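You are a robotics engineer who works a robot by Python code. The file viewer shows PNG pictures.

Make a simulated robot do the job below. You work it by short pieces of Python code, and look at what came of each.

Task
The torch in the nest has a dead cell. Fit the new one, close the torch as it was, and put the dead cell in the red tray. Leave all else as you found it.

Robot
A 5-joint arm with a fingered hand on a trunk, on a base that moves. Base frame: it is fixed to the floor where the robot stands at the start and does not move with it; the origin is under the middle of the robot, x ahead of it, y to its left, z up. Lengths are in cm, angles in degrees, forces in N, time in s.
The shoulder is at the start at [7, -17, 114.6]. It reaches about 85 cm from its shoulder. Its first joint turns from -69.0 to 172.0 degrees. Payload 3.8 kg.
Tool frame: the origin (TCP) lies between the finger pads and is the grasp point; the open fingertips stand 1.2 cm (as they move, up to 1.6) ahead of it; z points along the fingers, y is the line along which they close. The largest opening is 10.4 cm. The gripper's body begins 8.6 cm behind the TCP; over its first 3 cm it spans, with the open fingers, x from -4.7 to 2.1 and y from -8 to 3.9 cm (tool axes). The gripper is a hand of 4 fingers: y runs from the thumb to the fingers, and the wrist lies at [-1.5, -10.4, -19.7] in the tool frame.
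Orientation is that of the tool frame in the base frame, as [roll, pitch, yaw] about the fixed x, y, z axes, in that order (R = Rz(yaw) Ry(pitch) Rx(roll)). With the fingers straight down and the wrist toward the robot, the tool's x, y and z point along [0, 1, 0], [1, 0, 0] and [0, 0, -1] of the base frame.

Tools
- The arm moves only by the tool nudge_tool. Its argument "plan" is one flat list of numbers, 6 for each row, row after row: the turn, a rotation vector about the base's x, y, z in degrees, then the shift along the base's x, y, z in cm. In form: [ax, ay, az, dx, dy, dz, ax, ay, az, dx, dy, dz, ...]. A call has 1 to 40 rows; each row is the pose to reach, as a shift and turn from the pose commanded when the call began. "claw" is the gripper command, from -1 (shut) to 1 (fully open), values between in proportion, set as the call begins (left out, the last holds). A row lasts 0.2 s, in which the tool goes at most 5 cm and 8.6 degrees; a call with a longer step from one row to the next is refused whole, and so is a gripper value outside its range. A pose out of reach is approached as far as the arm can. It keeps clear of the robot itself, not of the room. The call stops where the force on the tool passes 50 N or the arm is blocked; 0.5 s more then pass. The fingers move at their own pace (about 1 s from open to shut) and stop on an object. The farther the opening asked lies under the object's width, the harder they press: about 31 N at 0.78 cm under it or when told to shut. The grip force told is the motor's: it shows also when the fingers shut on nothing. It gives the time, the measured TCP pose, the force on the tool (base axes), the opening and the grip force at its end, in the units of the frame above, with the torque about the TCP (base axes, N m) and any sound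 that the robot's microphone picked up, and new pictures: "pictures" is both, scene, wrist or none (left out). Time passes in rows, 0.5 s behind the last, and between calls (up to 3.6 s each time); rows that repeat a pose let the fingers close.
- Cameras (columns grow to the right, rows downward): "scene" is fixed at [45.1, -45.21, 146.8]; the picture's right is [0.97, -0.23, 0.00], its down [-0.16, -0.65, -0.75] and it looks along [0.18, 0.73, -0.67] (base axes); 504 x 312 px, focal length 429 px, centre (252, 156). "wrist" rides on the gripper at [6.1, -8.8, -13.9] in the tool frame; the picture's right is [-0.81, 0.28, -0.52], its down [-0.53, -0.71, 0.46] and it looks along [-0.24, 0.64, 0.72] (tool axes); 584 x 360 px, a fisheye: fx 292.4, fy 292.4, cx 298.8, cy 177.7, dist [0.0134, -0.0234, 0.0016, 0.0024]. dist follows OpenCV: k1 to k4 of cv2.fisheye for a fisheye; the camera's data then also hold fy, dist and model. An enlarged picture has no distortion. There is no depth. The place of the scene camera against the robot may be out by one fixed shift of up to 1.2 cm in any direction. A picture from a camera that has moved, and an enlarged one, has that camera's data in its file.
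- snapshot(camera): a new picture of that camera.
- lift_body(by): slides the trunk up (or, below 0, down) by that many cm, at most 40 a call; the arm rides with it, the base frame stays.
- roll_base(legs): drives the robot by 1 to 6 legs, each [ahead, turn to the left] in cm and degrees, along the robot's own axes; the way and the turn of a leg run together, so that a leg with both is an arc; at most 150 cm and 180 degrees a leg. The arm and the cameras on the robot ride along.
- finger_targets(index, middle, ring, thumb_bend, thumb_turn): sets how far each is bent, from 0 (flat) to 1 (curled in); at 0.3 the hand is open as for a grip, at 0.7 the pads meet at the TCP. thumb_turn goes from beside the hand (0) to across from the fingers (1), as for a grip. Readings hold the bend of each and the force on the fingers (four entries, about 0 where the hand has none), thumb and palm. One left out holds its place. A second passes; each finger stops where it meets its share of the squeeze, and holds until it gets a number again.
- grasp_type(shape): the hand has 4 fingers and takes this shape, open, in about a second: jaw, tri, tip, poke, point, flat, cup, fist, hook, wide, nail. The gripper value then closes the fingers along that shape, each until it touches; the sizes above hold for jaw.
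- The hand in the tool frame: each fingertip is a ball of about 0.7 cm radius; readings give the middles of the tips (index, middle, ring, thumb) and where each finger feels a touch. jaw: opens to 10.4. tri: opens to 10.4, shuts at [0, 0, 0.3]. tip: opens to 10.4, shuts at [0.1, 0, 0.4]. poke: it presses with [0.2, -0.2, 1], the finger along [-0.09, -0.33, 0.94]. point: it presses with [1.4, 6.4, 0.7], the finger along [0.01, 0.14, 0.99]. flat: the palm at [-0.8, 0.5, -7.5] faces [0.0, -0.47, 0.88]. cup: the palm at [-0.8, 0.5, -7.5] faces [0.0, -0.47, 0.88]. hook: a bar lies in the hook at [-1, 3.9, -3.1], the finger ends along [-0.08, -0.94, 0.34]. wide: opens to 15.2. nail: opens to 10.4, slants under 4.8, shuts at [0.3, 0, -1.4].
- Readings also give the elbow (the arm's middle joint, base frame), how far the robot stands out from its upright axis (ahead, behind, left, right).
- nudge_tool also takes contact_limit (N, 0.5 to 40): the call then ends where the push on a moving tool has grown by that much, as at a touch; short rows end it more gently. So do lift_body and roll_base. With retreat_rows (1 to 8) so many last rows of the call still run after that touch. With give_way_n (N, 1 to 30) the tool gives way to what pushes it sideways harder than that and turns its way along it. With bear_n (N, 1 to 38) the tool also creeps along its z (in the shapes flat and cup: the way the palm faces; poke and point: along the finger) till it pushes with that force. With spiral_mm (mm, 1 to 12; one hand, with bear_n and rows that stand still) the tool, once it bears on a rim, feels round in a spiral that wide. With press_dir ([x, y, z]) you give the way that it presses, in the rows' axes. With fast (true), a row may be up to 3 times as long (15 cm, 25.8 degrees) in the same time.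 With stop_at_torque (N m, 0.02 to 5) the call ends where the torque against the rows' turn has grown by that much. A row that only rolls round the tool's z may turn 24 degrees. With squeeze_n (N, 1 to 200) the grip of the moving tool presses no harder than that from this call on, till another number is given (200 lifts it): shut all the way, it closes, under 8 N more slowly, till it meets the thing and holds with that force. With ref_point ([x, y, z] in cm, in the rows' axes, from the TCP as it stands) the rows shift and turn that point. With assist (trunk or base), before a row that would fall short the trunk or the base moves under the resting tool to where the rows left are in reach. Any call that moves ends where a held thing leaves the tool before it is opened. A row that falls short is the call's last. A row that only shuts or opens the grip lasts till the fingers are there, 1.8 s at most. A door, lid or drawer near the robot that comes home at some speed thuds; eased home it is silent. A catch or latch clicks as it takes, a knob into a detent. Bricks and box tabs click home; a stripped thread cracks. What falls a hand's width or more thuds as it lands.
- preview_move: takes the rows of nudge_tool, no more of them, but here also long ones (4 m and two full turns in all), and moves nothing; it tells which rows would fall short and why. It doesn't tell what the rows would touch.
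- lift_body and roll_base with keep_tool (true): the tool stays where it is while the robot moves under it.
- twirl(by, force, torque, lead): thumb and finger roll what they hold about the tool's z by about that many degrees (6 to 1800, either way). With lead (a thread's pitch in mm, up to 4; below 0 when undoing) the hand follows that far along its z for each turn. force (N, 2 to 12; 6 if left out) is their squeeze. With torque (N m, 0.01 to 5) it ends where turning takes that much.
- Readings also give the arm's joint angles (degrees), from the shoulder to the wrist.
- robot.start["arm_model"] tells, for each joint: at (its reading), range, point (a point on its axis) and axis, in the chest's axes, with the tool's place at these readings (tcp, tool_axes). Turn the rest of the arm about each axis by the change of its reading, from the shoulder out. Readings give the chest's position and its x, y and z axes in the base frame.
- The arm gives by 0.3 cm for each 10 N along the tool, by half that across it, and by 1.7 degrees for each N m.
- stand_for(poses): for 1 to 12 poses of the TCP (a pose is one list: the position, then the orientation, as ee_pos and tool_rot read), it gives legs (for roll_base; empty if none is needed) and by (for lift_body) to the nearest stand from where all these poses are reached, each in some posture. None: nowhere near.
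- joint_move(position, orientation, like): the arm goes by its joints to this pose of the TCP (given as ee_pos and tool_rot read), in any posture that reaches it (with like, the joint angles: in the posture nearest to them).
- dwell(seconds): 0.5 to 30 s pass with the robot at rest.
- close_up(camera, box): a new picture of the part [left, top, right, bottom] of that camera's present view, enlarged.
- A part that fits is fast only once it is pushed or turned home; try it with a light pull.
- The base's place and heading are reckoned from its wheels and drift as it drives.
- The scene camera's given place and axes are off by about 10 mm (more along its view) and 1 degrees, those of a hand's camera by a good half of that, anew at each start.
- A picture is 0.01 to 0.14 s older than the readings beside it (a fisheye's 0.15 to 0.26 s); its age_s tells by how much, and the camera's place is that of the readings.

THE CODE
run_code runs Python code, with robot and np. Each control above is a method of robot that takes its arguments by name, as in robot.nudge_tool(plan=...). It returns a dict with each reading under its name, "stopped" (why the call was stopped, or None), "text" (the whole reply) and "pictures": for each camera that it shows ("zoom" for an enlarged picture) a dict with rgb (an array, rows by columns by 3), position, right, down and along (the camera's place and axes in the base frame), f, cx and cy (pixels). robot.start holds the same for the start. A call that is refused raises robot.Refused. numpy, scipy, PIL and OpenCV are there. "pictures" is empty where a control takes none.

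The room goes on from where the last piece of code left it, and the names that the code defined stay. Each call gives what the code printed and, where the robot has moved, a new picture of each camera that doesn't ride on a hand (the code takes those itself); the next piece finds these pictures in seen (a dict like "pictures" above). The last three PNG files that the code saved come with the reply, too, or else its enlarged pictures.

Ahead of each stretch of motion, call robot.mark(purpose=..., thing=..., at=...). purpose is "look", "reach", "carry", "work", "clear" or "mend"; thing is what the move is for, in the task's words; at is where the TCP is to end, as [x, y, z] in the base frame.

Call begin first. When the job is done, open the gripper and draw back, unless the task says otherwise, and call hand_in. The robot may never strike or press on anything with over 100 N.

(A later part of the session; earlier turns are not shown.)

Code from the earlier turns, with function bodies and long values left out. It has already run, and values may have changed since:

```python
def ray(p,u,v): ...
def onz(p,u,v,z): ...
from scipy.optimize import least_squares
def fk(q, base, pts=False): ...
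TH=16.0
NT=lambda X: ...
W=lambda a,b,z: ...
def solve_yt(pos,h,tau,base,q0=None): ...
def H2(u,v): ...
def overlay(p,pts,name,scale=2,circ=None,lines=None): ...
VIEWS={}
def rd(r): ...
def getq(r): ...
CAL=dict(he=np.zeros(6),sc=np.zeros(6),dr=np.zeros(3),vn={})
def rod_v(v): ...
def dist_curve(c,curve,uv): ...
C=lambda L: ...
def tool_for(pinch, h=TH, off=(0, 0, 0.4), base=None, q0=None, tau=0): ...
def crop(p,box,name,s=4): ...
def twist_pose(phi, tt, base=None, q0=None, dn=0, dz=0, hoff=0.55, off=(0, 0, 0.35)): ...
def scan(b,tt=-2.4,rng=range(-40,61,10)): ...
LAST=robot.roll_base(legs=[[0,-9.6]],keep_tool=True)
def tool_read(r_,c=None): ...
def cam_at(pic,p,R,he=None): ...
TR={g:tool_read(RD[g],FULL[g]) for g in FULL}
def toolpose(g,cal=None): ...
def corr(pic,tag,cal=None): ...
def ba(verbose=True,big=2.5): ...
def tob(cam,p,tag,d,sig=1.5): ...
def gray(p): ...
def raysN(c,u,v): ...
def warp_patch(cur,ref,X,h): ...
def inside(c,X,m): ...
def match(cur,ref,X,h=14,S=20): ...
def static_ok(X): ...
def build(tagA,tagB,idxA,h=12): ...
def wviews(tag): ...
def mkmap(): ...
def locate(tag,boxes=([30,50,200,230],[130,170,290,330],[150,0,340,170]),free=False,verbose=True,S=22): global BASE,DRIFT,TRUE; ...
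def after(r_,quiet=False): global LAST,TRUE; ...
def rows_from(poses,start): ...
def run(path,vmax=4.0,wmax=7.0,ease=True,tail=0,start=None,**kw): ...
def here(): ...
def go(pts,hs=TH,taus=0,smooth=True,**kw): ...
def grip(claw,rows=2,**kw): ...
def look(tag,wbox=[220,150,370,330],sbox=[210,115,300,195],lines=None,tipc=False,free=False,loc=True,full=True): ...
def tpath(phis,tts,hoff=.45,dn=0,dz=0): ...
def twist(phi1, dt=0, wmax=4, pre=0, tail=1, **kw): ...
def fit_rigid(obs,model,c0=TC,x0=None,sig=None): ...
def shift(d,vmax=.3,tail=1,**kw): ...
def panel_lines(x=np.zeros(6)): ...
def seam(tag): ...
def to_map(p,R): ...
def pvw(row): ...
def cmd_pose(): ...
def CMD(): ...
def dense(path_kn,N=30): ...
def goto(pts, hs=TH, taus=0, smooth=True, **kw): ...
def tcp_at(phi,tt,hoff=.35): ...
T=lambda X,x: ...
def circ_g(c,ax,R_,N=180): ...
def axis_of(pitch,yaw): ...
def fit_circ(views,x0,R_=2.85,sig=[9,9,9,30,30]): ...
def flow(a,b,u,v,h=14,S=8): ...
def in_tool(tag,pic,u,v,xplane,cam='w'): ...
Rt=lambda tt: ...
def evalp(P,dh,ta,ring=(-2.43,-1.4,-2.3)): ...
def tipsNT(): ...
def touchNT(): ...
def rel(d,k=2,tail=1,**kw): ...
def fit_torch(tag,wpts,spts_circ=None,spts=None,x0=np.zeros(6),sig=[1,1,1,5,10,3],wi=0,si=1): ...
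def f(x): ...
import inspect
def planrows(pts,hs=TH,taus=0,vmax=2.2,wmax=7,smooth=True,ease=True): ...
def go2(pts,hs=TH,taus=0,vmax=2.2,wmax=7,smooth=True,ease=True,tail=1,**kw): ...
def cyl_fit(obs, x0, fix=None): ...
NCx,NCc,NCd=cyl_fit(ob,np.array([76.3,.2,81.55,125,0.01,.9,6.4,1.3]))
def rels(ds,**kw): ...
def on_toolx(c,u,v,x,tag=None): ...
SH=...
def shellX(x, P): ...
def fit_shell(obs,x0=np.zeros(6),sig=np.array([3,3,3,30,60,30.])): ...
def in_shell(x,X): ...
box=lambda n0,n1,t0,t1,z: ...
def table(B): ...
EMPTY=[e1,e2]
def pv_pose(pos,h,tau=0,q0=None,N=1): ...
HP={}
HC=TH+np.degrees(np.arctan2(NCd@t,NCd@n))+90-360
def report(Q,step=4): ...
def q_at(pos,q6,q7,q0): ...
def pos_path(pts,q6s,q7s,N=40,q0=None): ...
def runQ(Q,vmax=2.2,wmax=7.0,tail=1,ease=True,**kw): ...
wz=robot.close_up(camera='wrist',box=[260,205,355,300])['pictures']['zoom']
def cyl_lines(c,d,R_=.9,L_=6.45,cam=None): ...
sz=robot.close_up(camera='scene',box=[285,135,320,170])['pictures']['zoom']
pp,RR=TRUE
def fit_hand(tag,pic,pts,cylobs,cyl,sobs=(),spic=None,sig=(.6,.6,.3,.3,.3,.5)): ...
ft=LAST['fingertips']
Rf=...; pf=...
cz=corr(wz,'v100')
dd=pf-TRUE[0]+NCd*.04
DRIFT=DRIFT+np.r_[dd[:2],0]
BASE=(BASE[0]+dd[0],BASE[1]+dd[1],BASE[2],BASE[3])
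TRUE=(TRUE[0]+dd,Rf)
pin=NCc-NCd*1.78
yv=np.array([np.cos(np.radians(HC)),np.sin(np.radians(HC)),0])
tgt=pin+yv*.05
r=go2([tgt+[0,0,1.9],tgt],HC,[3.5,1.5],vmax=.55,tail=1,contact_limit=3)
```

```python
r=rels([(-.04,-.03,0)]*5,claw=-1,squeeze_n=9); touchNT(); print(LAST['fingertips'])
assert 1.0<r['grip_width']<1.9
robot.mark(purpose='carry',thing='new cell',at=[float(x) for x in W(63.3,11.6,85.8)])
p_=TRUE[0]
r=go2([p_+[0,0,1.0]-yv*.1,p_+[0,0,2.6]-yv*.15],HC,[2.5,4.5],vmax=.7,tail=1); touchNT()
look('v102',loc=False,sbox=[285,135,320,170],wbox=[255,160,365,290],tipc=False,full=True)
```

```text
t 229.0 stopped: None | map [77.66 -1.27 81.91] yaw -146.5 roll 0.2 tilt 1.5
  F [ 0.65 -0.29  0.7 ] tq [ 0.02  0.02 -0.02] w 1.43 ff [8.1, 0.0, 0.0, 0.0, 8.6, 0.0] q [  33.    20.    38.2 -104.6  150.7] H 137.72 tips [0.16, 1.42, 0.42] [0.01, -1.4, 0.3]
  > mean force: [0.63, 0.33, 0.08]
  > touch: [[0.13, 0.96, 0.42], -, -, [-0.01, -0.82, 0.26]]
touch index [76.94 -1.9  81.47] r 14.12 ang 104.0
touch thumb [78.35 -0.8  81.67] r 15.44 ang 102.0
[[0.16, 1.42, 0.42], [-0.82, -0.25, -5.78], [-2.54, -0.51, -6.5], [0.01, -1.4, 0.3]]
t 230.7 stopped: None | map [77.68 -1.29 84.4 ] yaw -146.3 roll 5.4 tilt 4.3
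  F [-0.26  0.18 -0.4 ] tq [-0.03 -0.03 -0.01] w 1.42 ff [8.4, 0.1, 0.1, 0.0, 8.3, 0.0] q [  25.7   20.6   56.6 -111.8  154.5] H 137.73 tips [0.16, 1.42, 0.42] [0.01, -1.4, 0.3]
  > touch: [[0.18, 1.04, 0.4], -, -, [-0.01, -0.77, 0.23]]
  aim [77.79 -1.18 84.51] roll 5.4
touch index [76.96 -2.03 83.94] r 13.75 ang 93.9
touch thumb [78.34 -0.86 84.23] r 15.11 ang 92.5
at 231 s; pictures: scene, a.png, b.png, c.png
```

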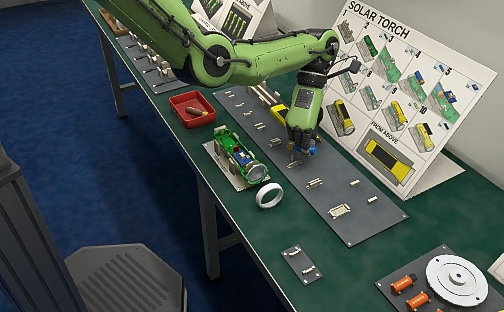

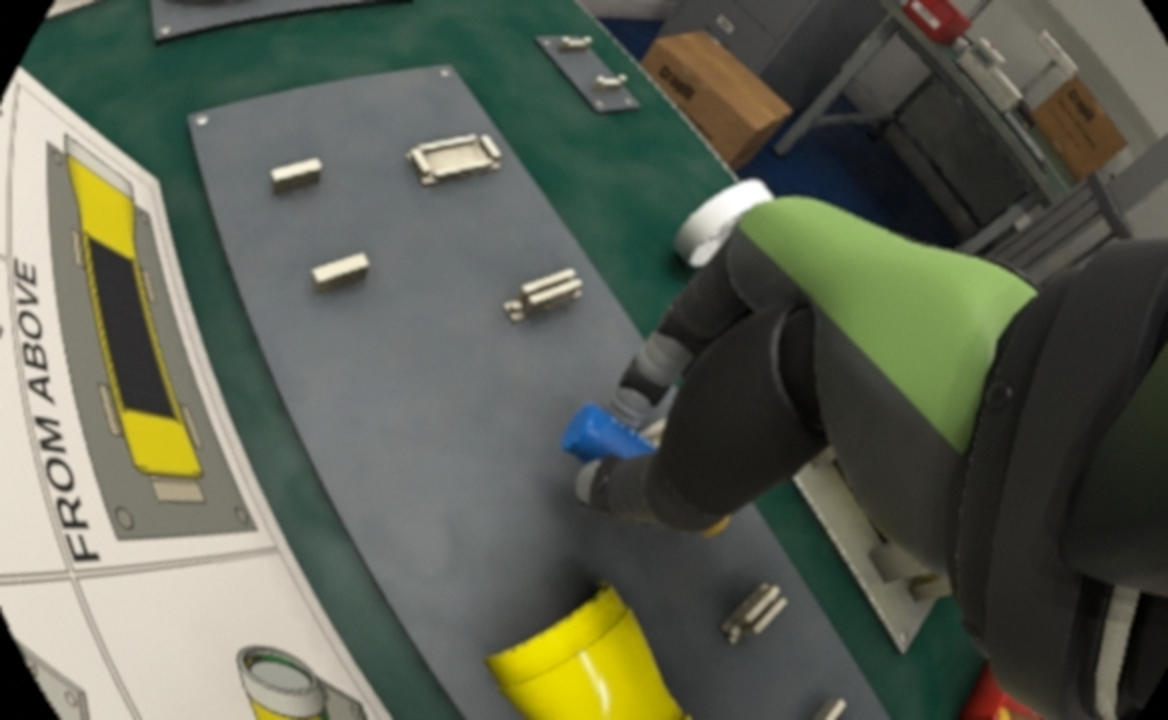

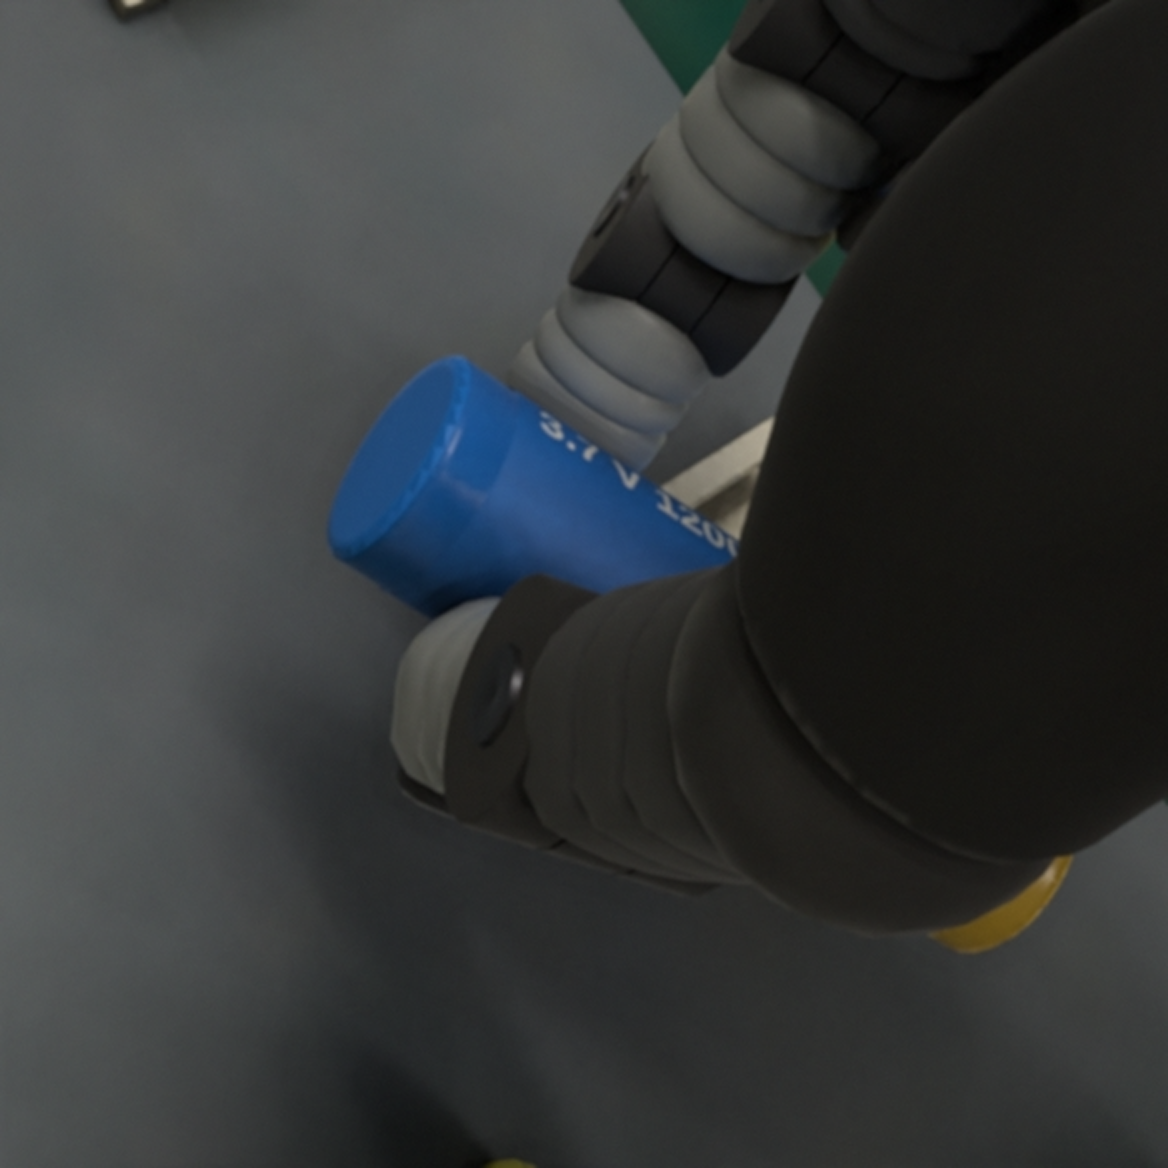

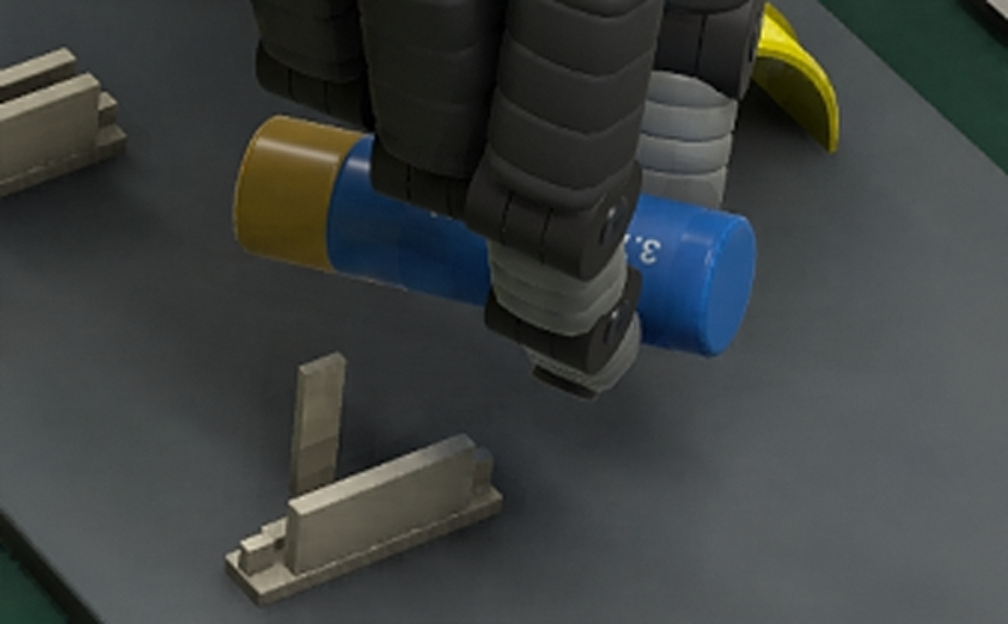

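```python
for tau in (0,-4,-8): 
    q,e,ro=solve_yt(W(63.3,11.6,86),TH,tau,BASE,np.array([-28,18,119,-55,35.])); print(tau,q.round(0),round(ro,1))
qh,e,ro=solve_yt(W(63.3,11.6,88.6),TH,-4,BASE,np.array([-28,18,119,-55,35.])); print(qh,ro)
qn=getq(LAST)
Q,w=pos_path([TRUE[0],W(77.3,-.8,88.5),W(73.5,4.5,92),W(67,10,92),W(63.3,11.6,88.6)],[qn[3],-113,-100,-72,qh[3]],[qn[4],150,112,58,qh[4]]); print(w); report(Q,4)
for q in Q[::4]:
    p_,R_=fk(q,BASE); print(NT(p_+R_@np.array([-5,0,1.9])).round(1),end=' ')
r=runQ(Q,vmax=2.5,wmax=7.0,squeeze_n=13,claw=-1)
assert r is not None
touchNT()
locate('v103a',free=True,S=30)
look('v103',sbox=[208,112,268,180],wbox=[225,150,365,300],tipc=False,full=True)
```

```text
0 [-28.  17. 120. -57.  35.] 5.8
-4 [-31.  18. 119. -48.  38.] 9.4
-8 [-33.  20. 118. -38.  42.] 13.5
[-30.84  20.12 124.81 -53.66  39.42] 8.69218429292032
0.10951364034132338
[  29.   21.   51. -112.  154.] tcp [77.6 -1.3 84.5] lean 5 minz 83.5 board 6.5
[  13.   23.   84. -113.  151.] tcp [77.4 -0.9 88.3] lean 18 minz 86.7 board 10.2
[   7.   24.   97. -111.  141.] tcp [76.5  0.4 90.2] lean 22 minz 88.2 board 13.3
[  -0.   25.  108. -106.  126.] tcp [75.   2.6 91.5] lean 24 minz 89.5 board 16.5
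[  -6.   25.  115. -100.  111.] tcp [73.4  4.6 92. ] lean 23 minz 90.2 board 16.9
[-10.  25. 119. -94.  97.] tcp [71.9  6.2 92. ] lean 21 minz 90.5 board 16.7
[-14.  25. 122. -86.  82.] tcp [70.2  7.7 92. ] lean 18 minz 90.9 board 16.8
[-19.  24. 126. -79.  68.] tcp [68.5  9.1 92. ] lean 14 minz 91.0 board 17.5
[-24.  24. 128. -70.  56.] tcp [66.7 10.2 92. ] lean 12 minz 91.0 board 18.7
[-28.  22. 127. -61.  46.] tcp [64.8 11.1 90.4] lean 10 minz 89.4 board 19.6
[75.1  2.9 82.2] [74.6  2.7 85.4] [73.1  3.3 87.1] [71.   4.1 88.4] [69.1  4.6 88.8] [67.8  4.8 88.8] [66.8  5.  88.9] [66.1  5.4 89. ] [65.4  5.8 89.1] [64.4  6.5 87.7] t 235.8 stopped: None | map [63.3  11.63 88.62] yaw -0.1 roll 8.7 tilt -3.7
  F [-0.36  0.21 -1.  ] tq [-0.03  0.01  0.01] w 1.26 ff [11.8, 0.0, 0.1, 0.1, 11.7, 0.0] q [-31.   20.  125.  -54.   39.4] H 137.73 tips [0.16, 1.42, 0.42] [-0.1, -1.28, 0.28]
  > touch: [[0.07, 1.04, 0.43], -, -, [0.04, -0.74, 0.27]]
  aim [63.3 11.6 88.6] roll 8.7
touch index [64.37 11.76 88.27] r 3.58 ang 18.3
touch thumb [62.58 11.71 88.31] r 3.50 ang -10.9
locate v103a n 21 inl 17 med 0.84 corr [0.42 0.05 0.31] [ 0.04  0.04 -1.22] -> NT [63.66 11.69 88.96] yaw -1.34 roll 8.75 tilt -3.64
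locate v103 n 21 inl 16 med 0.89 corr [0.  0.  0.3] [ 0.04  0.04 -0.01] -> NT [63.66 11.69 88.96] yaw -1.35 roll 8.75 tilt -3.64
at 236 s; pictures: scene, a.png, b.png, c.png
```

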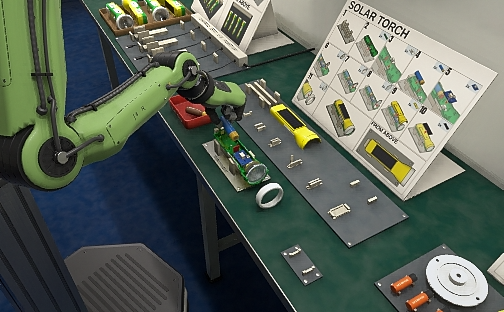

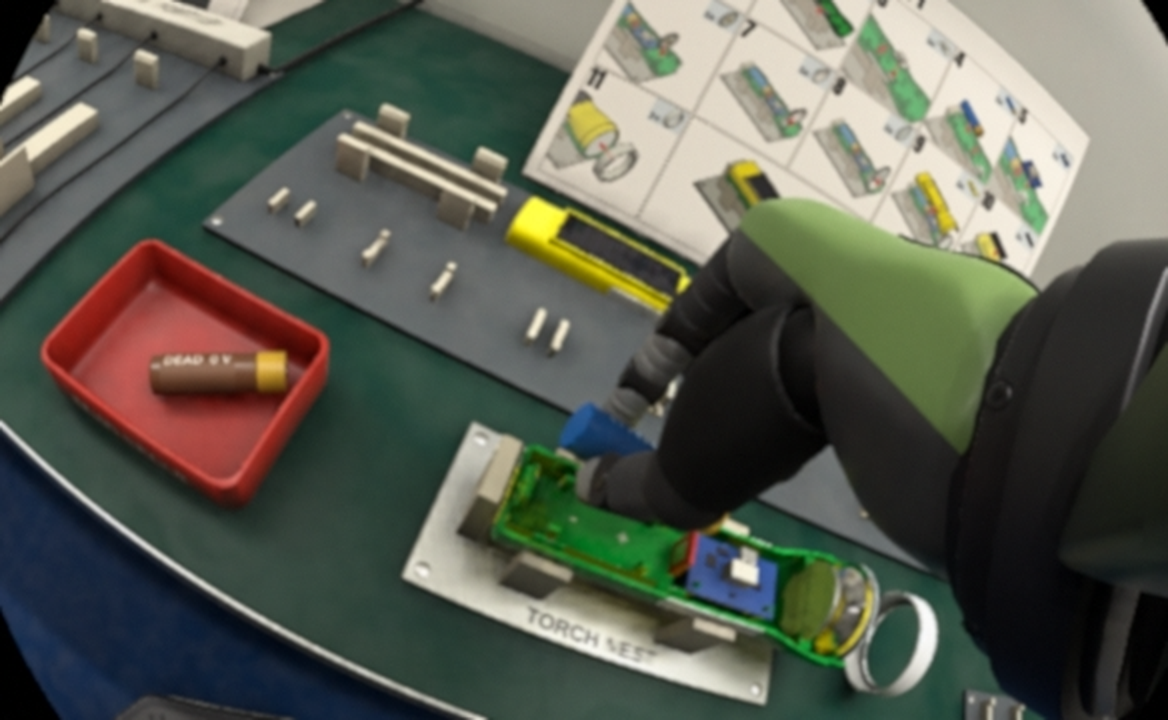

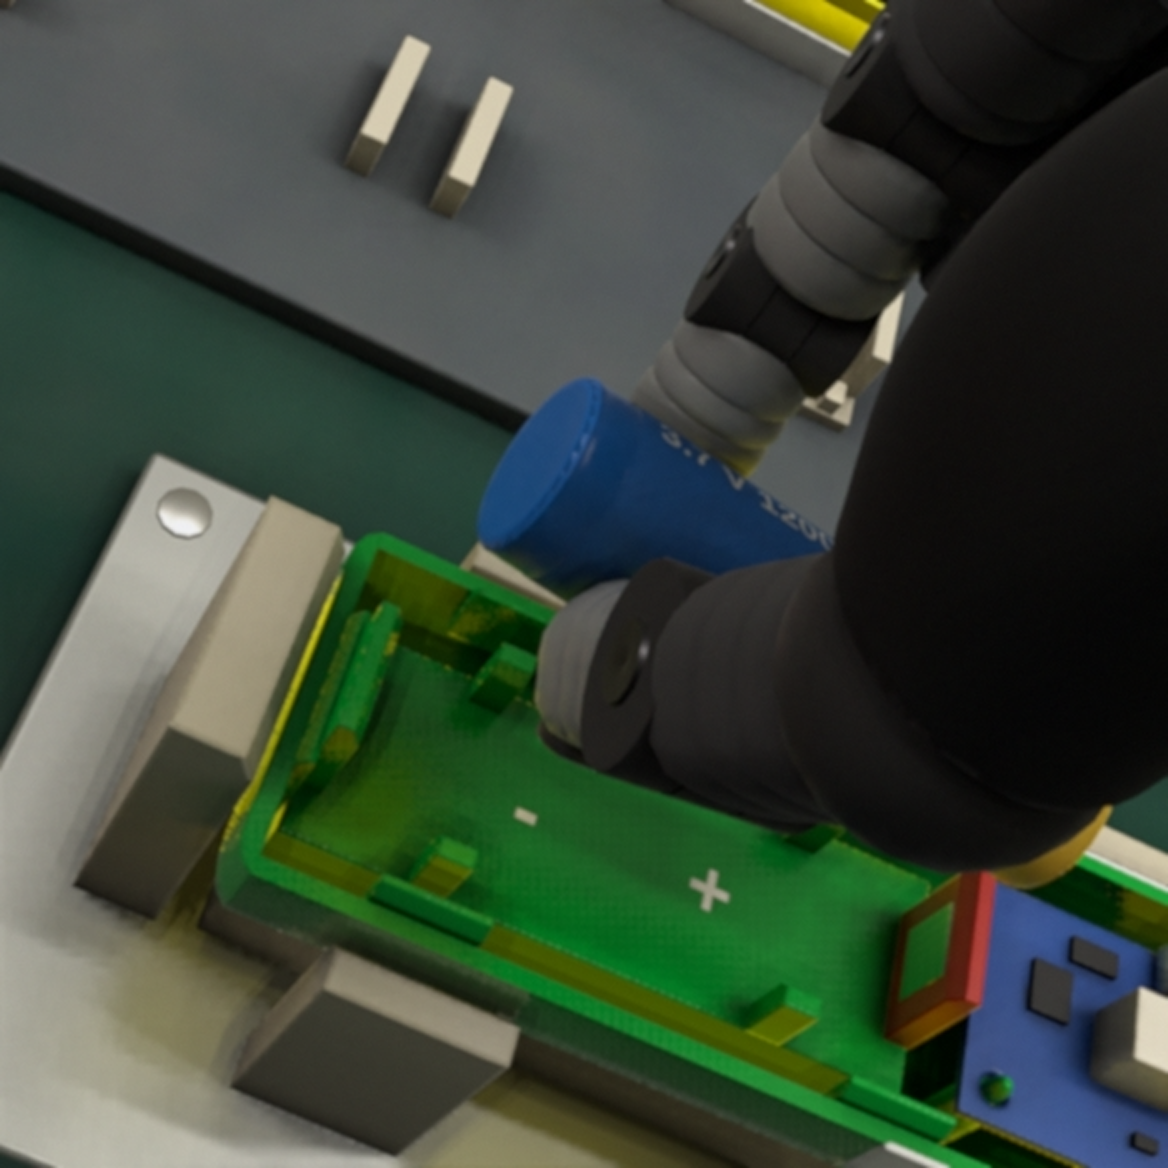

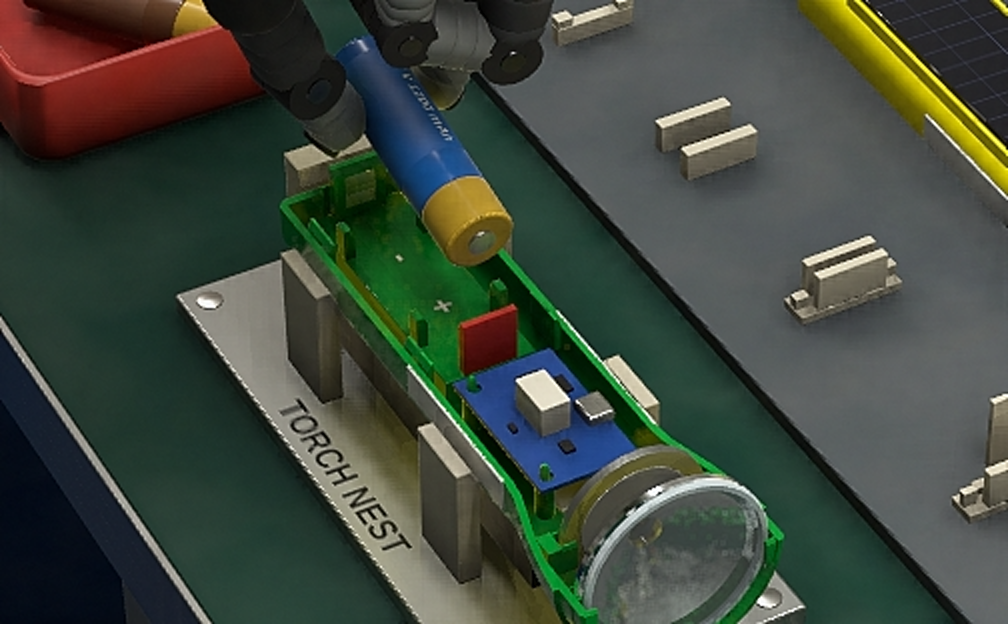

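```python
src=inspect.getsource(locate).replace("def locate(tag,","def locate2(tag,sg=(.3,.3,.3,.5,.5,.5),").replace("sig=np.array([.5,.5,.08,.07,.07,.5]) if free else np.array([.12,.12,.08,.07,.07,.12])","sig=np.array(sg)").replace("locate.ms","locate2.ms")
exec(src)
locate2('v103',boxes=([30,50,200,230],[130,170,290,330],[150,0,340,170],[190,220,400,360]))
for m in locate2.ms: print(m[4],NT(m[1]).round(1),end='; ')
cw=corr(VIEWS['v103'][0],'v103'); cs=corr(VIEWS['v103'][1],'s'); pp,RR=TRUE
overlay(cs,[],'c.png',circ=[(pp+RR@np.array(LAST['fingertips'][i]),.7) for i in (0,3)])
print()
E=corr(EMPTY[0],'s'); E2=corr(EMPTY[1],'s')
so=[(E,'padB',464,438),(E,'inRN',263,167),(E,'inRF',477,91),(E,'redN',559,368),(E,'redF',650,338),(E,'pegR',573,452),(E,'rplateN',338,102),(E,'rplateF',424,74),(E,'pcbRN',541,466),(E2,'padF',502,391),(E2,'pegF',545,373),(E2,'frontN',586,526)]
xs=fit_shell(so,sig=np.array([3,3,.02,.2,.5,30.]))
xw=fit_shell([(cw,'inRN',262,852),(cw,'inRF',381,549),(cw,'clipRN',457,853),(cw,'clipFN',804,999),(cw,'redN',981,1006),(cw,'pegR',1000,1088),(cw,'pcbRN',958,1110)],sig=np.array([3,3,.02,.2,.5,30.]))
ob=[(cw,620,394,'side'),(cw,740,485,'side'),(cw,820,546,'side'),(cw,510,562,'side'),(cw,550,592,'side'),(cw,478,520,'end'),(cw,520,425,'end'),(cw,598,400,'end'),(cw,560,480,'end'),(cw,1030,886,'gold'),(cw,1100,835,'gold'),
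(cs,380,152,'side'),(cs,440,250,'side'),(cs,500,200,'side'),(cs,455,135,'side'),(cs,385,55,'side'),(cs,450,180,'band'),(cs,425,205,'band'),(cs,485,214,'gold'),(cs,452,240,'gold'),(cs,512,232,'gold'),(cs,470,266,'gold'),(cs,355,38,'end')]
Cx,Cc,Cd=cyl_fit(ob,np.array([63.7,10,88,-90,-15,.9,6.45,1.27]),fix={5:(.9,.005),6:(6.42,.03),7:(1.27,.02)})
NEW_T=[RR.T@(Cc+s_*Cd*Cx[6]/2-pp) for s_ in (1,-1)]; print(NEW_T)
```

```text
locate v103 n 46 inl 38 med 0.47 corr [ 0.02 -0.04  0.42] [0.17 0.54 0.03] -> NT [63.68 11.65 89.07] yaw -1.32 roll 9.00 tilt -3.20
SLf [85.3 34.6 80.6]; SLn [71.3 34.5 80.6]; m36 [73.1 25.5 81.5]; ncBN [59.1 16.2 80.7]; nsBF [66.8 15.6 80.7]; stN [61.9 14.9 85.1]; m16 [59.2 16.2 80.6]; m20 [61.9 14.8 80.9]; m22 [60.6 10.5 80.6]; m28 [73.2 14.2 81.5]; SLf [85.3 34.6 80.6]; m15 [73.3 15.6 81.5]; m17 [81.3 21.  81.9]; m21 [83.7 21.8 81.8]; m31 [75.3 15.3 81.5]; m32 [73.1 21.2 81.5]; m33 [75.2 13.9 81.5]; m34 [83.1 21.  81.8]; m35 [84.6 22.  83. ]; m36 [73.1 25.5 81.5]; m37 [84.4 23.9 83. ]; ncBN [59.1 16.2 80.7]; ncFN [59.1 -1.7 80.6]; nsBF [66.8 15.6 80.7]; nsFN [59.8 -1.  80.7]; PfB [60.6  4.9 80.6]; PfF [60.6  3.  80.7]; PtB [60.6  5.  84.1]; stN [61.9 14.9 85.1]; m0 [60.   8.3 80.7]; m2 [59.6  8.3 80.7]; m3 [59.6  6.3 80.7]; m5 [59.2 -1.7 80.6]; m6 [59.6  5.8 80.7]; m7 [59.5  5.  80.7]; m8 [60.1  7.1 80.7]; m9 [59.5  6.6 80.7]; m10 [60.1  4.7 80.7]; m11 [60.9  4.9 84.1]; m12 [60.6  4.9 84.1]; m13 [60.7 -1.6 80.6]; m14 [59.8  8.  80.7]; m16 [59.2 16.2 80.6]; m18 [59.6  8.6 80.7]; m20 [61.9 14.8 80.9]; m22 [60.6 10.5 80.6]; 
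shell dn,dt,dz [-0.09 -0.05 -0.  ] pitch(tail up) -0.2 roll(far down) 0.2 yaw 0.4 err {'padB': np.float64(0.04), 'inRN': np.float64(0.06), 'inRF': np.float64(0.06), 'redN': np.float64(0.02), 'redF': np.float64(0.02), 'pegR': np.float64(0.05), 'rplateN': np.float64(0.06), 'rplateF': np.float64(0.04), 'pcbRN': np.float64(0.04), 'padF': np.float64(0.04), 'pegF': np.float64(0.04), 'frontN': np.float64(0.03)}
shell dn,dt,dz [-0.1  -0.05  0.01] pitch(tail up) -0.0 roll(far down) 0.1 yaw -0.1 err {'inRN': np.float64(0.02), 'inRF': np.float64(0.02), 'clipRN': np.float64(0.01), 'clipFN': np.float64(0.06), 'redN': np.float64(0.09), 'pegR': np.float64(0.04), 'pcbRN': np.float64(0.03)}
cyl [ 63.57   9.98  88.21 -95.01 -14.     0.9    6.41   1.27] rms 0.193 gold [63.3   6.89 87.43] end [63.84 13.08 88.98]
[array([-4.96, -0.36,  0.85]), array([1.41, 0.12, 0.32])]
at 236 s; pictures: c.png
```

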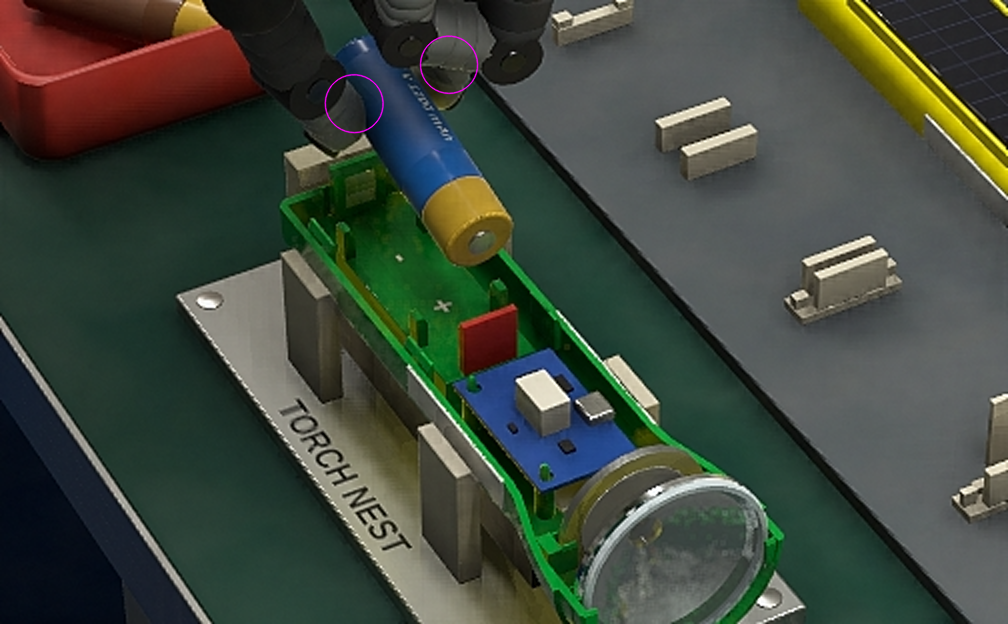

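```python
z_=robot.close_up(camera='wrist',box=[225,150,365,300]); w_=z_['pictures']['zoom']; print({k:v for k,v in w_.items() if k!='rgb'}); print(z_['text'])
print(np.abs(w_['rgb'].astype(int)-VIEWS['v103'][0]['rgb']).mean(), {k:v for k,v in VIEWS['v103'][0].items() if k!='rgb'})
s_=robot.close_up(camera='scene',box=[210,108,250,148])['pictures']['zoom']
pr,Rr=to_map(*tool_read(LAST))
overlay(corr(s_,'s'),[pr+Rr@np.array(LAST['fingertips'][i]) for i in (0,3)],'c.png',circ=[(pp+RR@np.array(LAST['fingertips'][i]),.7) for i in (0,3)])
print(NT(pr),NT(pp)); print(CAL)
```

```text
{'position': array([ 47.03,  29.84, 102.79]), 'right': array([ 0.48, -0.78,  0.4 ]), 'down': array([-0.53, -0.63, -0.58]), 'along': array([ 0.7 ,  0.07, -0.71]), 'f': 1060.1, 'cx': 307.2, 'cy': 102.6, 'age_s': 0.198}
3.63 times; it has an f, cx and cy of its own
2.7684153530993934 {'position': array([ 47.03,  29.84, 102.79]), 'right': array([ 0.48, -0.78,  0.4 ]), 'down': array([-0.53, -0.63, -0.58]), 'along': array([ 0.7 ,  0.07, -0.71]), 'f': 1060.1, 'cx': 307.2, 'cy': 102.6, 'age_s': 0.198}
[63.72 11.67 88.62] [63.68 11.65 89.07]
{'he': array([-0.16,  0.18, -1.86, -0.12, -0.61,  0.13]), 'sc': array([ 0.71,  1.59, -1.34,  0.25,  0.1 , -0.24]), 'dr': array([ 0.2 , -0.66, -0.8 ]), 'vn': {'v0': array([ 0.03, -0.  , -0.01, -0.03,  0.01,  0.01]), 'v1': array([-0.03,  0.  ,  0.01, -0.02,  0.04, -0.01]), 'v2': array([ 0.04, -0.05, -0.04, -0.  , -0.02, -0.01]), 'v3': array([ 0.03,  0.04, -0.01,  0.06, -0.04, -0.03]), 'v4': array([-0.06,  0.02,  0.06,  0.04, -0.  ,  0.05]), 'v5': array([-0.01, -0.01,  0.01, -0.01,  0.01,  0.02])}, 'fs': array([ 0., -0.]), 'to': array([-0.02, -0.02, -0.02])}
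at 236 s; pictures: c.png
```

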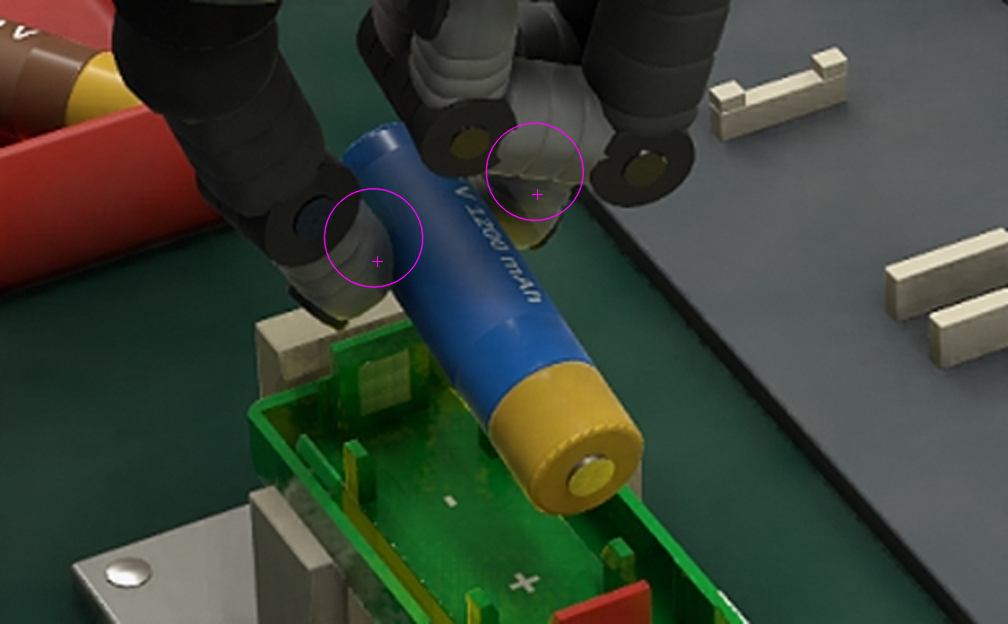

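```python
DRIFT=np.array([-0.02,0.23,-0.13])+np.r_[dd[:2],0]
r=after(robot.dwell(seconds=.5))
BX=([30,50,200,230],[130,170,290,330],[150,0,340,170],[190,220,400,360])
locate('v104a',boxes=BX,free=True,S=30)
locate2('v104b',sg=(.2,.2,.2,.3,.3,.3),boxes=BX)
look('v104',sbox=[210,108,250,148],wbox=[225,150,365,300],tipc=True,full=False)
print(BASE,DRIFT)
```

```text
t 236.3 stopped: None | map [63.16 11.71 88.56] yaw -0.1 roll 8.7 tilt -3.6
  F [ 0.47  0.91 -0.6 ] tq [-0.04 -0.04  0.03] w 1.26 ff [11.8, 0.0, 0.0, 0.0, 11.7, 0.0] q [-31.   19.7 125.  -54.1  39.1] H 137.72 tips [0.16, 1.42, 0.42] [-0.1, -1.28, 0.28]
  > mean force: [-0.1, -0.07, -0.3]
  > touch: [[0.14, 0.99, 0.45], -, -, [-0.01, -0.78, 0.24]]
locate v104a n 43 inl 35 med 0.59 corr [ 0.15 -0.04  0.06] [-0.    0.04 -0.19] -> NT [63.33 11.73 88.64] yaw -0.26 roll 8.75 tilt -3.58
locate v104b n 44 inl 35 med 0.60 corr [ 0.01 -0.01  0.07] [0.05 0.16 0.02] -> NT [63.34 11.72 88.64] yaw -0.25 roll 8.83 tilt -3.48
locate v104 n 21 inl 17 med 0.77 corr [0.01 0.   0.03] [0.04 0.02 0.01] -> NT [63.34 11.73 88.6 ] yaw -0.25 roll 8.79 tilt -3.62
(np.float64(16.704065774122657), np.float64(28.023122868146185), np.float64(35.86650551169985), np.float64(137.67)) [-0.01 -0.18 -0.32]
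at 236 s; pictures: scene, b.png, c.png
```

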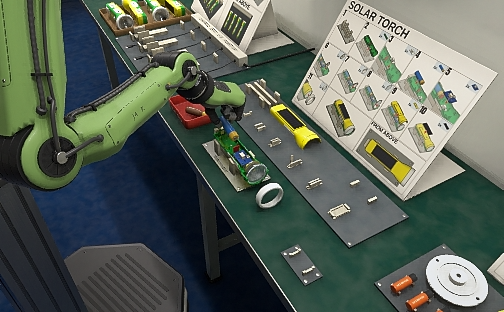

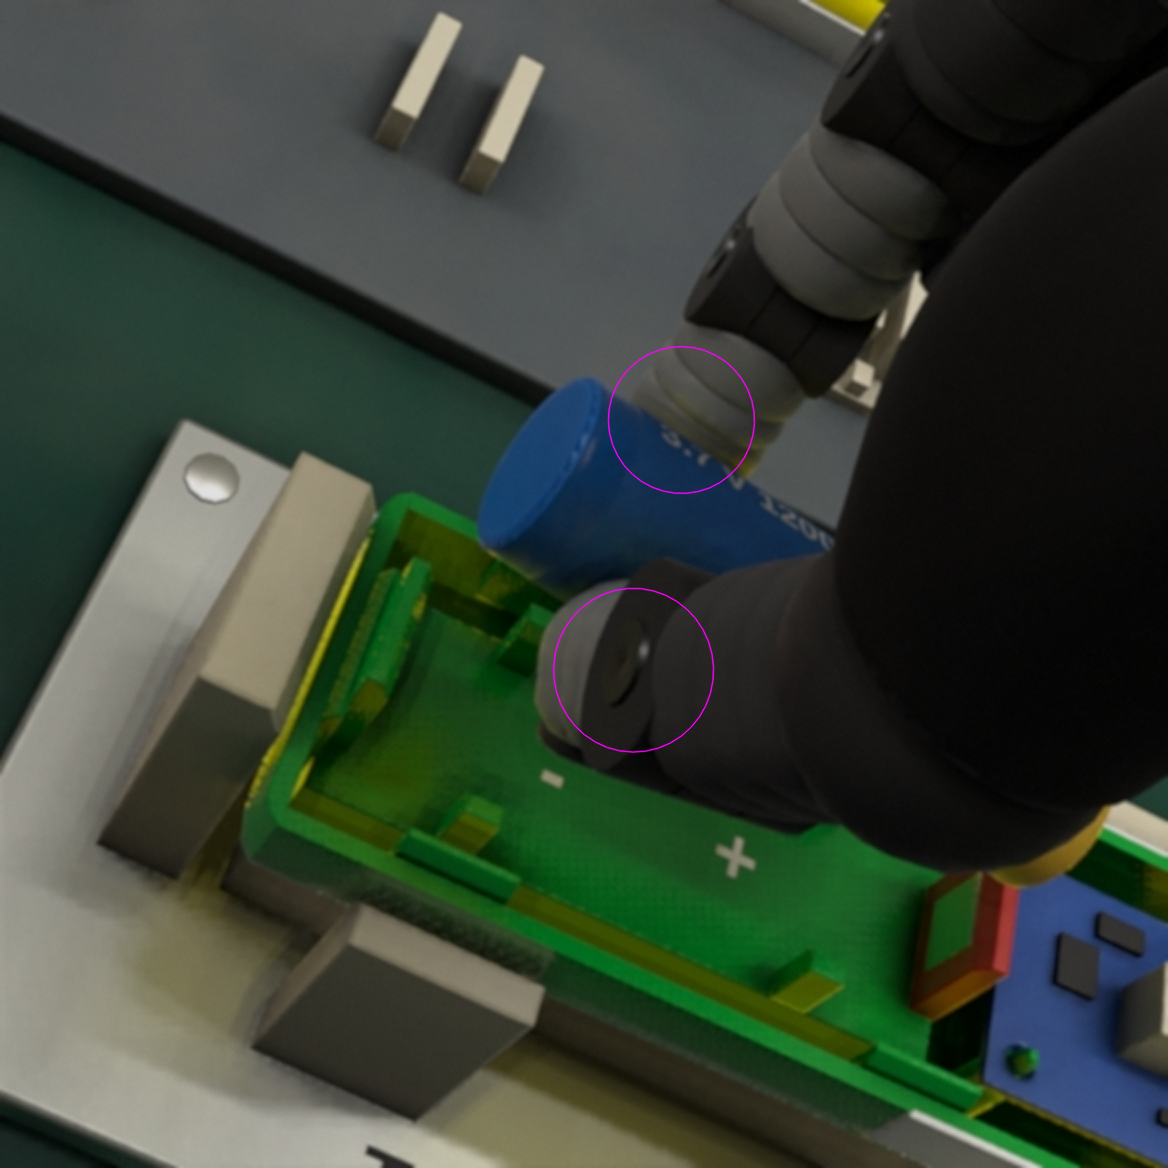

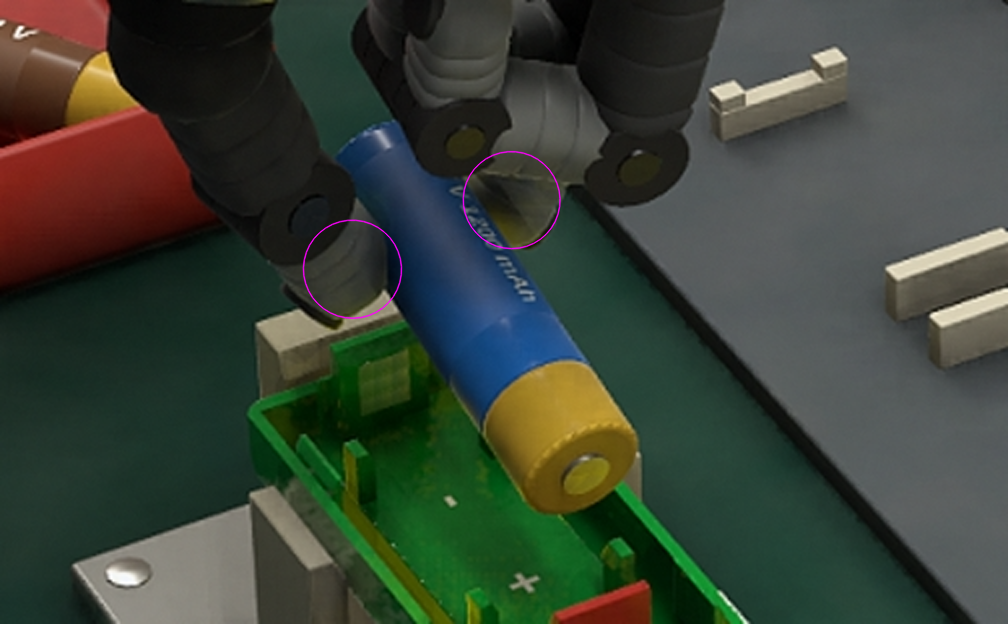

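```python
cw=corr(VIEWS['v104'][0],'v104'); cs=corr(VIEWS['v104'][1],'s'); pp,RR=TRUE
xw=fit_shell([(cw,'inRN',290,805),(cw,'inRF',411,510),(cw,'clipRN',485,811),(cw,'clipFN',826,970),(cw,'redN',1008,977),(cw,'pegR',1027,1061),(cw,'pcbRN',982,1083)],sig=np.array([3,3,.02,.2,.5,30.]))
ob=[(cw,620,394,'side'),(cw,740,485,'side'),(cw,820,546,'side'),(cw,510,562,'side'),(cw,550,592,'side'),(cw,478,520,'end'),(cw,520,425,'end'),(cw,598,400,'end'),(cw,560,480,'end'),(cw,1030,885,'gold'),(cw,1098,835,'gold'),
(cs,400,307,'side'),(cs,460,394,'side'),(cs,515,478,'side'),(cs,620,403,'side'),(cs,560,327,'side'),(cs,500,248,'side'),(cs,540,366,'band'),(cs,495,400,'band'),(cs,580,425,'gold'),(cs,535,455,'gold'),(cs,638,445,'gold'),(cs,560,514,'gold'),(cs,610,497,'gold'),(cs,365,128,'end'),(cs,338,153,'end')]
Cx,Cc,Cd=cyl_fit(ob,np.array([63.4,10,88,-90,-15,.9,6.45,1.27]),fix={5:(.9,.005),6:(6.42,.03),7:(1.27,.02)})
NEW_T=[RR.T@(Cc+s_*Cd*Cx[6]/2-pp) for s_ in (1,-1)]; print(NEW_T)
nub=onz(cs,*H2(587,474),0); o_,d_=ray(cs,*H2(587,474)); 
s_=least_squares(lambda x:o_+d_*x[0]-(Cc+Cd*x[1]),[70,3.3]).x; print('nub at',s_[1].round(2),'from centre')
# plates: inner faces
for nm,c_,u,v,z in [('red inner top N',cw,991,970,85.45),('red inner bottom N',cw,911,1003,84.0),('rear top front N',cw,388,690,85.4),('rear top front F',cw,431,566,85.4),('rear bottom',cw,350,752,84.0)]:
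    print(nm,NT(onz(c_,*H2(u,v),z)))
overlay(cw,[],'b.png',lines=cyl_lines(Cc,Cd,L_=Cx[6],cam=cw)); overlay(cs,[],'c.png',lines=cyl_lines(Cc,Cd,L_=Cx[6],cam=cs))
for tau in (0,4,8,12,16):
    q,e,ro=solve_yt(W(63.2,11.6,86),TH,tau,BASE,getq(LAST)); print(tau,q.round(0),round(ro,1))
```

```text
shell dn,dt,dz [-0.14 -0.04  0.  ] pitch(tail up) 0.0 roll(far down) 0.1 yaw -0.2 err {'inRN': np.float64(0.01), 'inRF': np.float64(0.01), 'clipRN': np.float64(0.01), 'clipFN': np.float64(0.05), 'redN': np.float64(0.08), 'pegR': np.float64(0.02), 'pcbRN': np.float64(0.01)}
cyl [ 63.32  10.12  88.01 -89.89 -11.74   0.89   6.33   1.26] rms 0.046 gold [63.33  7.02 87.37] end [63.32 13.21 88.66]
[array([-4.84, -0.07,  0.49]), array([ 1.48, -0.03,  0.17])]
nub at 3.3 from centre
red inner top N [62.49  6.42 85.45]
red inner bottom N [62.55  6.54 84.  ]
rear top front N [62.48 13.21 85.4 ]
rear top front F [63.96 13.26 85.4 ]
rear bottom [62.45 13.13 84.  ]
0 [-28.  17. 121. -57.  35.] 6.0
4 [-25.  15. 121. -65.  31.] 2.9
8 [-22.  14. 121. -72.  28.] 0.2
12 [-19.  13. 120. -78.  26.] -2.1
16 [-16.  12. 118. -84.  23.] -4.2
at 236 s; pictures: b.png, c.png
```

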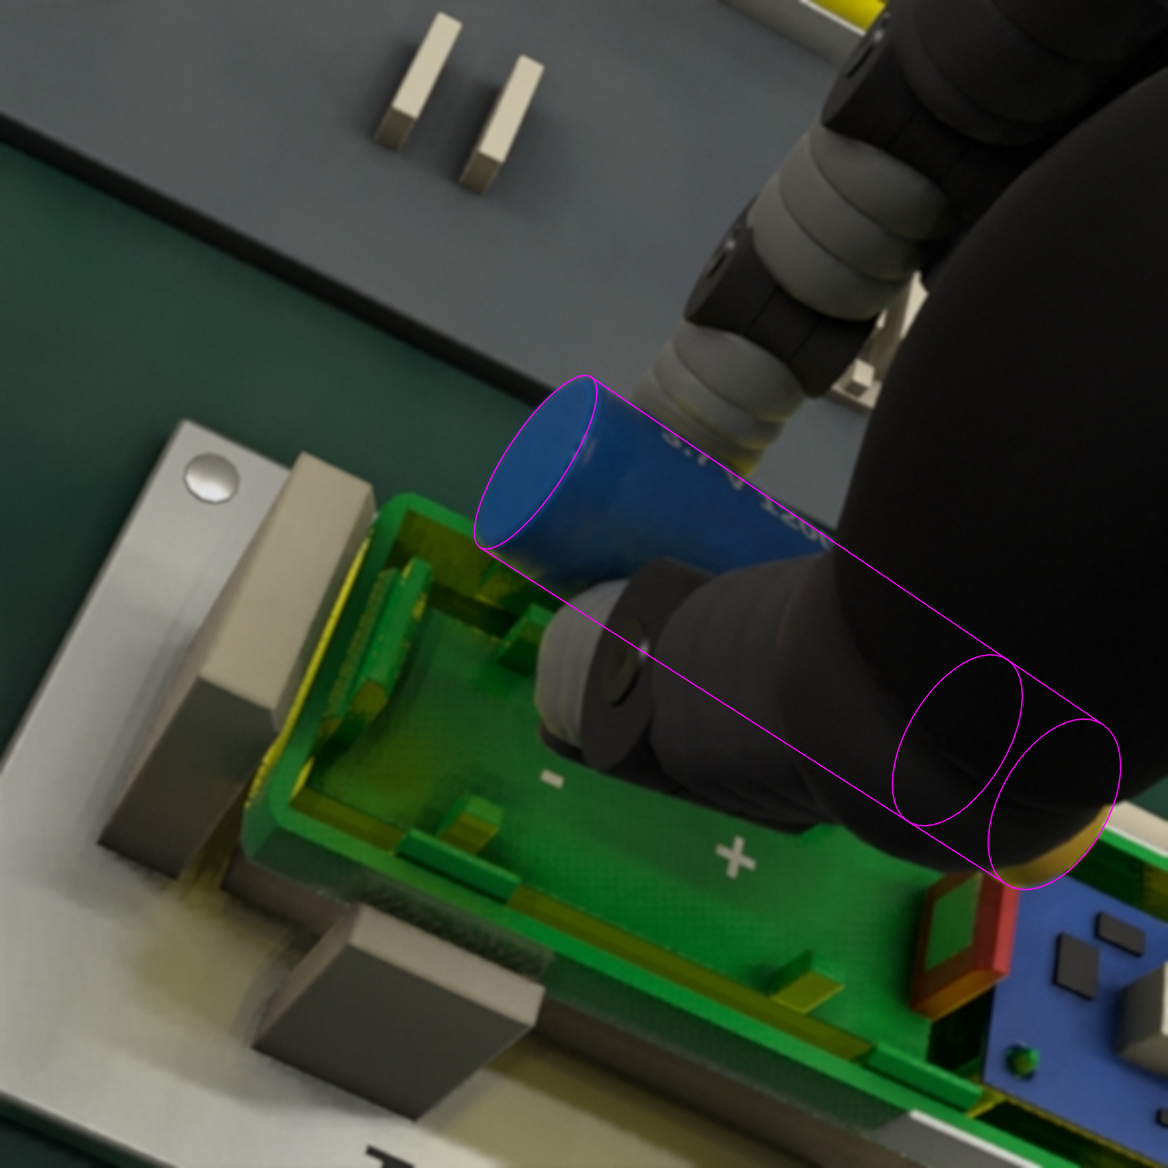

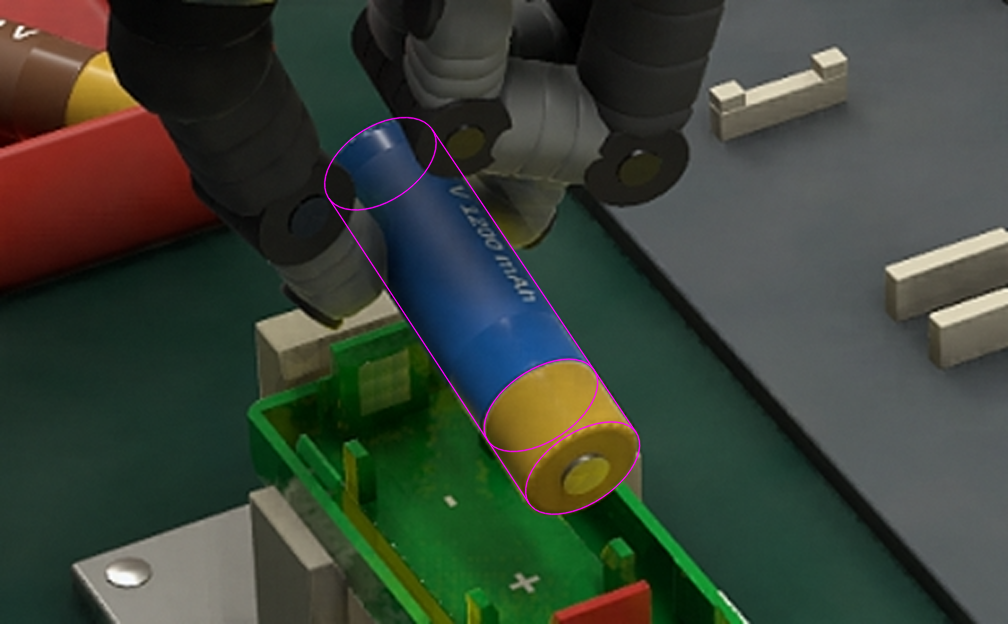

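```python
CT_=(NEW_T[0]+NEW_T[1])/2
def tcp_for(X,Pt,h,tau):
    q,p_,R_,e=tool_for(X,h,off=Pt,base=BASE,q0=getq(LAST),tau=tau); return p_,R_
p1,R1=tcp_for(W(63.18,9.88,86.95),CT_,TH,3.5); print(NT(p1),[NT(p1+R1@x) for x in NEW_T])
r=go2([p1],TH,3.5,vmax=.8,wmax=3.5,tail=2)
assert r is not None
look('v105',sbox=[210,115,250,155],wbox=[225,150,365,300],full=False)
pp,RR=TRUE; ends=[pp+RR@x for x in NEW_T]; print([NT(x) for x in ends])
cc=(ends[0]+ends[1])/2; dd_=(ends[0]-ends[1])/np.linalg.norm(ends[0]-ends[1])
cw=corr(VIEWS['v105'][0],'v105'); cs=corr(VIEWS['v105'][1],'s')
overlay(cw,[shellX(xw,P) for P in SH.values()],'b.png',lines=cyl_lines(cc,dd_,L_=6.33,cam=cw)); overlay(cs,[shellX(xw,P) for P in SH.values()],'c.png',lines=cyl_lines(cc,dd_,L_=6.33,cam=cs))
```

```text
[63.25 11.54 87.36] [array([63.14,  6.73, 86.64]), array([63.22, 13.03, 87.26])]
t 237.9 stopped: None | map [63.37 11.4  87.44] yaw -0.1 roll 2.6 tilt 3.5
  F [-0.74 -1.14 -0.3 ] tq [-0.    0.02  0.03] w 1.43 ff [12.9, 0.1, 0.0, 0.0, 12.9, 0.0] q [-25.3  16.5 123.6 -66.8  32.3] H 137.72 tips [0.06, 1.28, 0.36] [0.17, -1.4, 0.28]
  > mean force: [0.2, 0.12, -0.26]
  > touch: [[0.19, 0.96, 0.37], -, -, [0.2, -0.95, 0.24]]
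  aim [63.25 11.54 87.36] roll 2.7
locate v105 n 22 inl 17 med 0.77 corr [-0.18  0.1  -0.03] [0.24 0.01 0.09] -> NT [63.22 11.53 87.43] yaw -0.01 roll 2.79 tilt 3.37
[array([63.11,  6.72, 86.71]), array([63.19, 13.02, 87.34])]
at 238 s; pictures: scene, b.png, c.png
```

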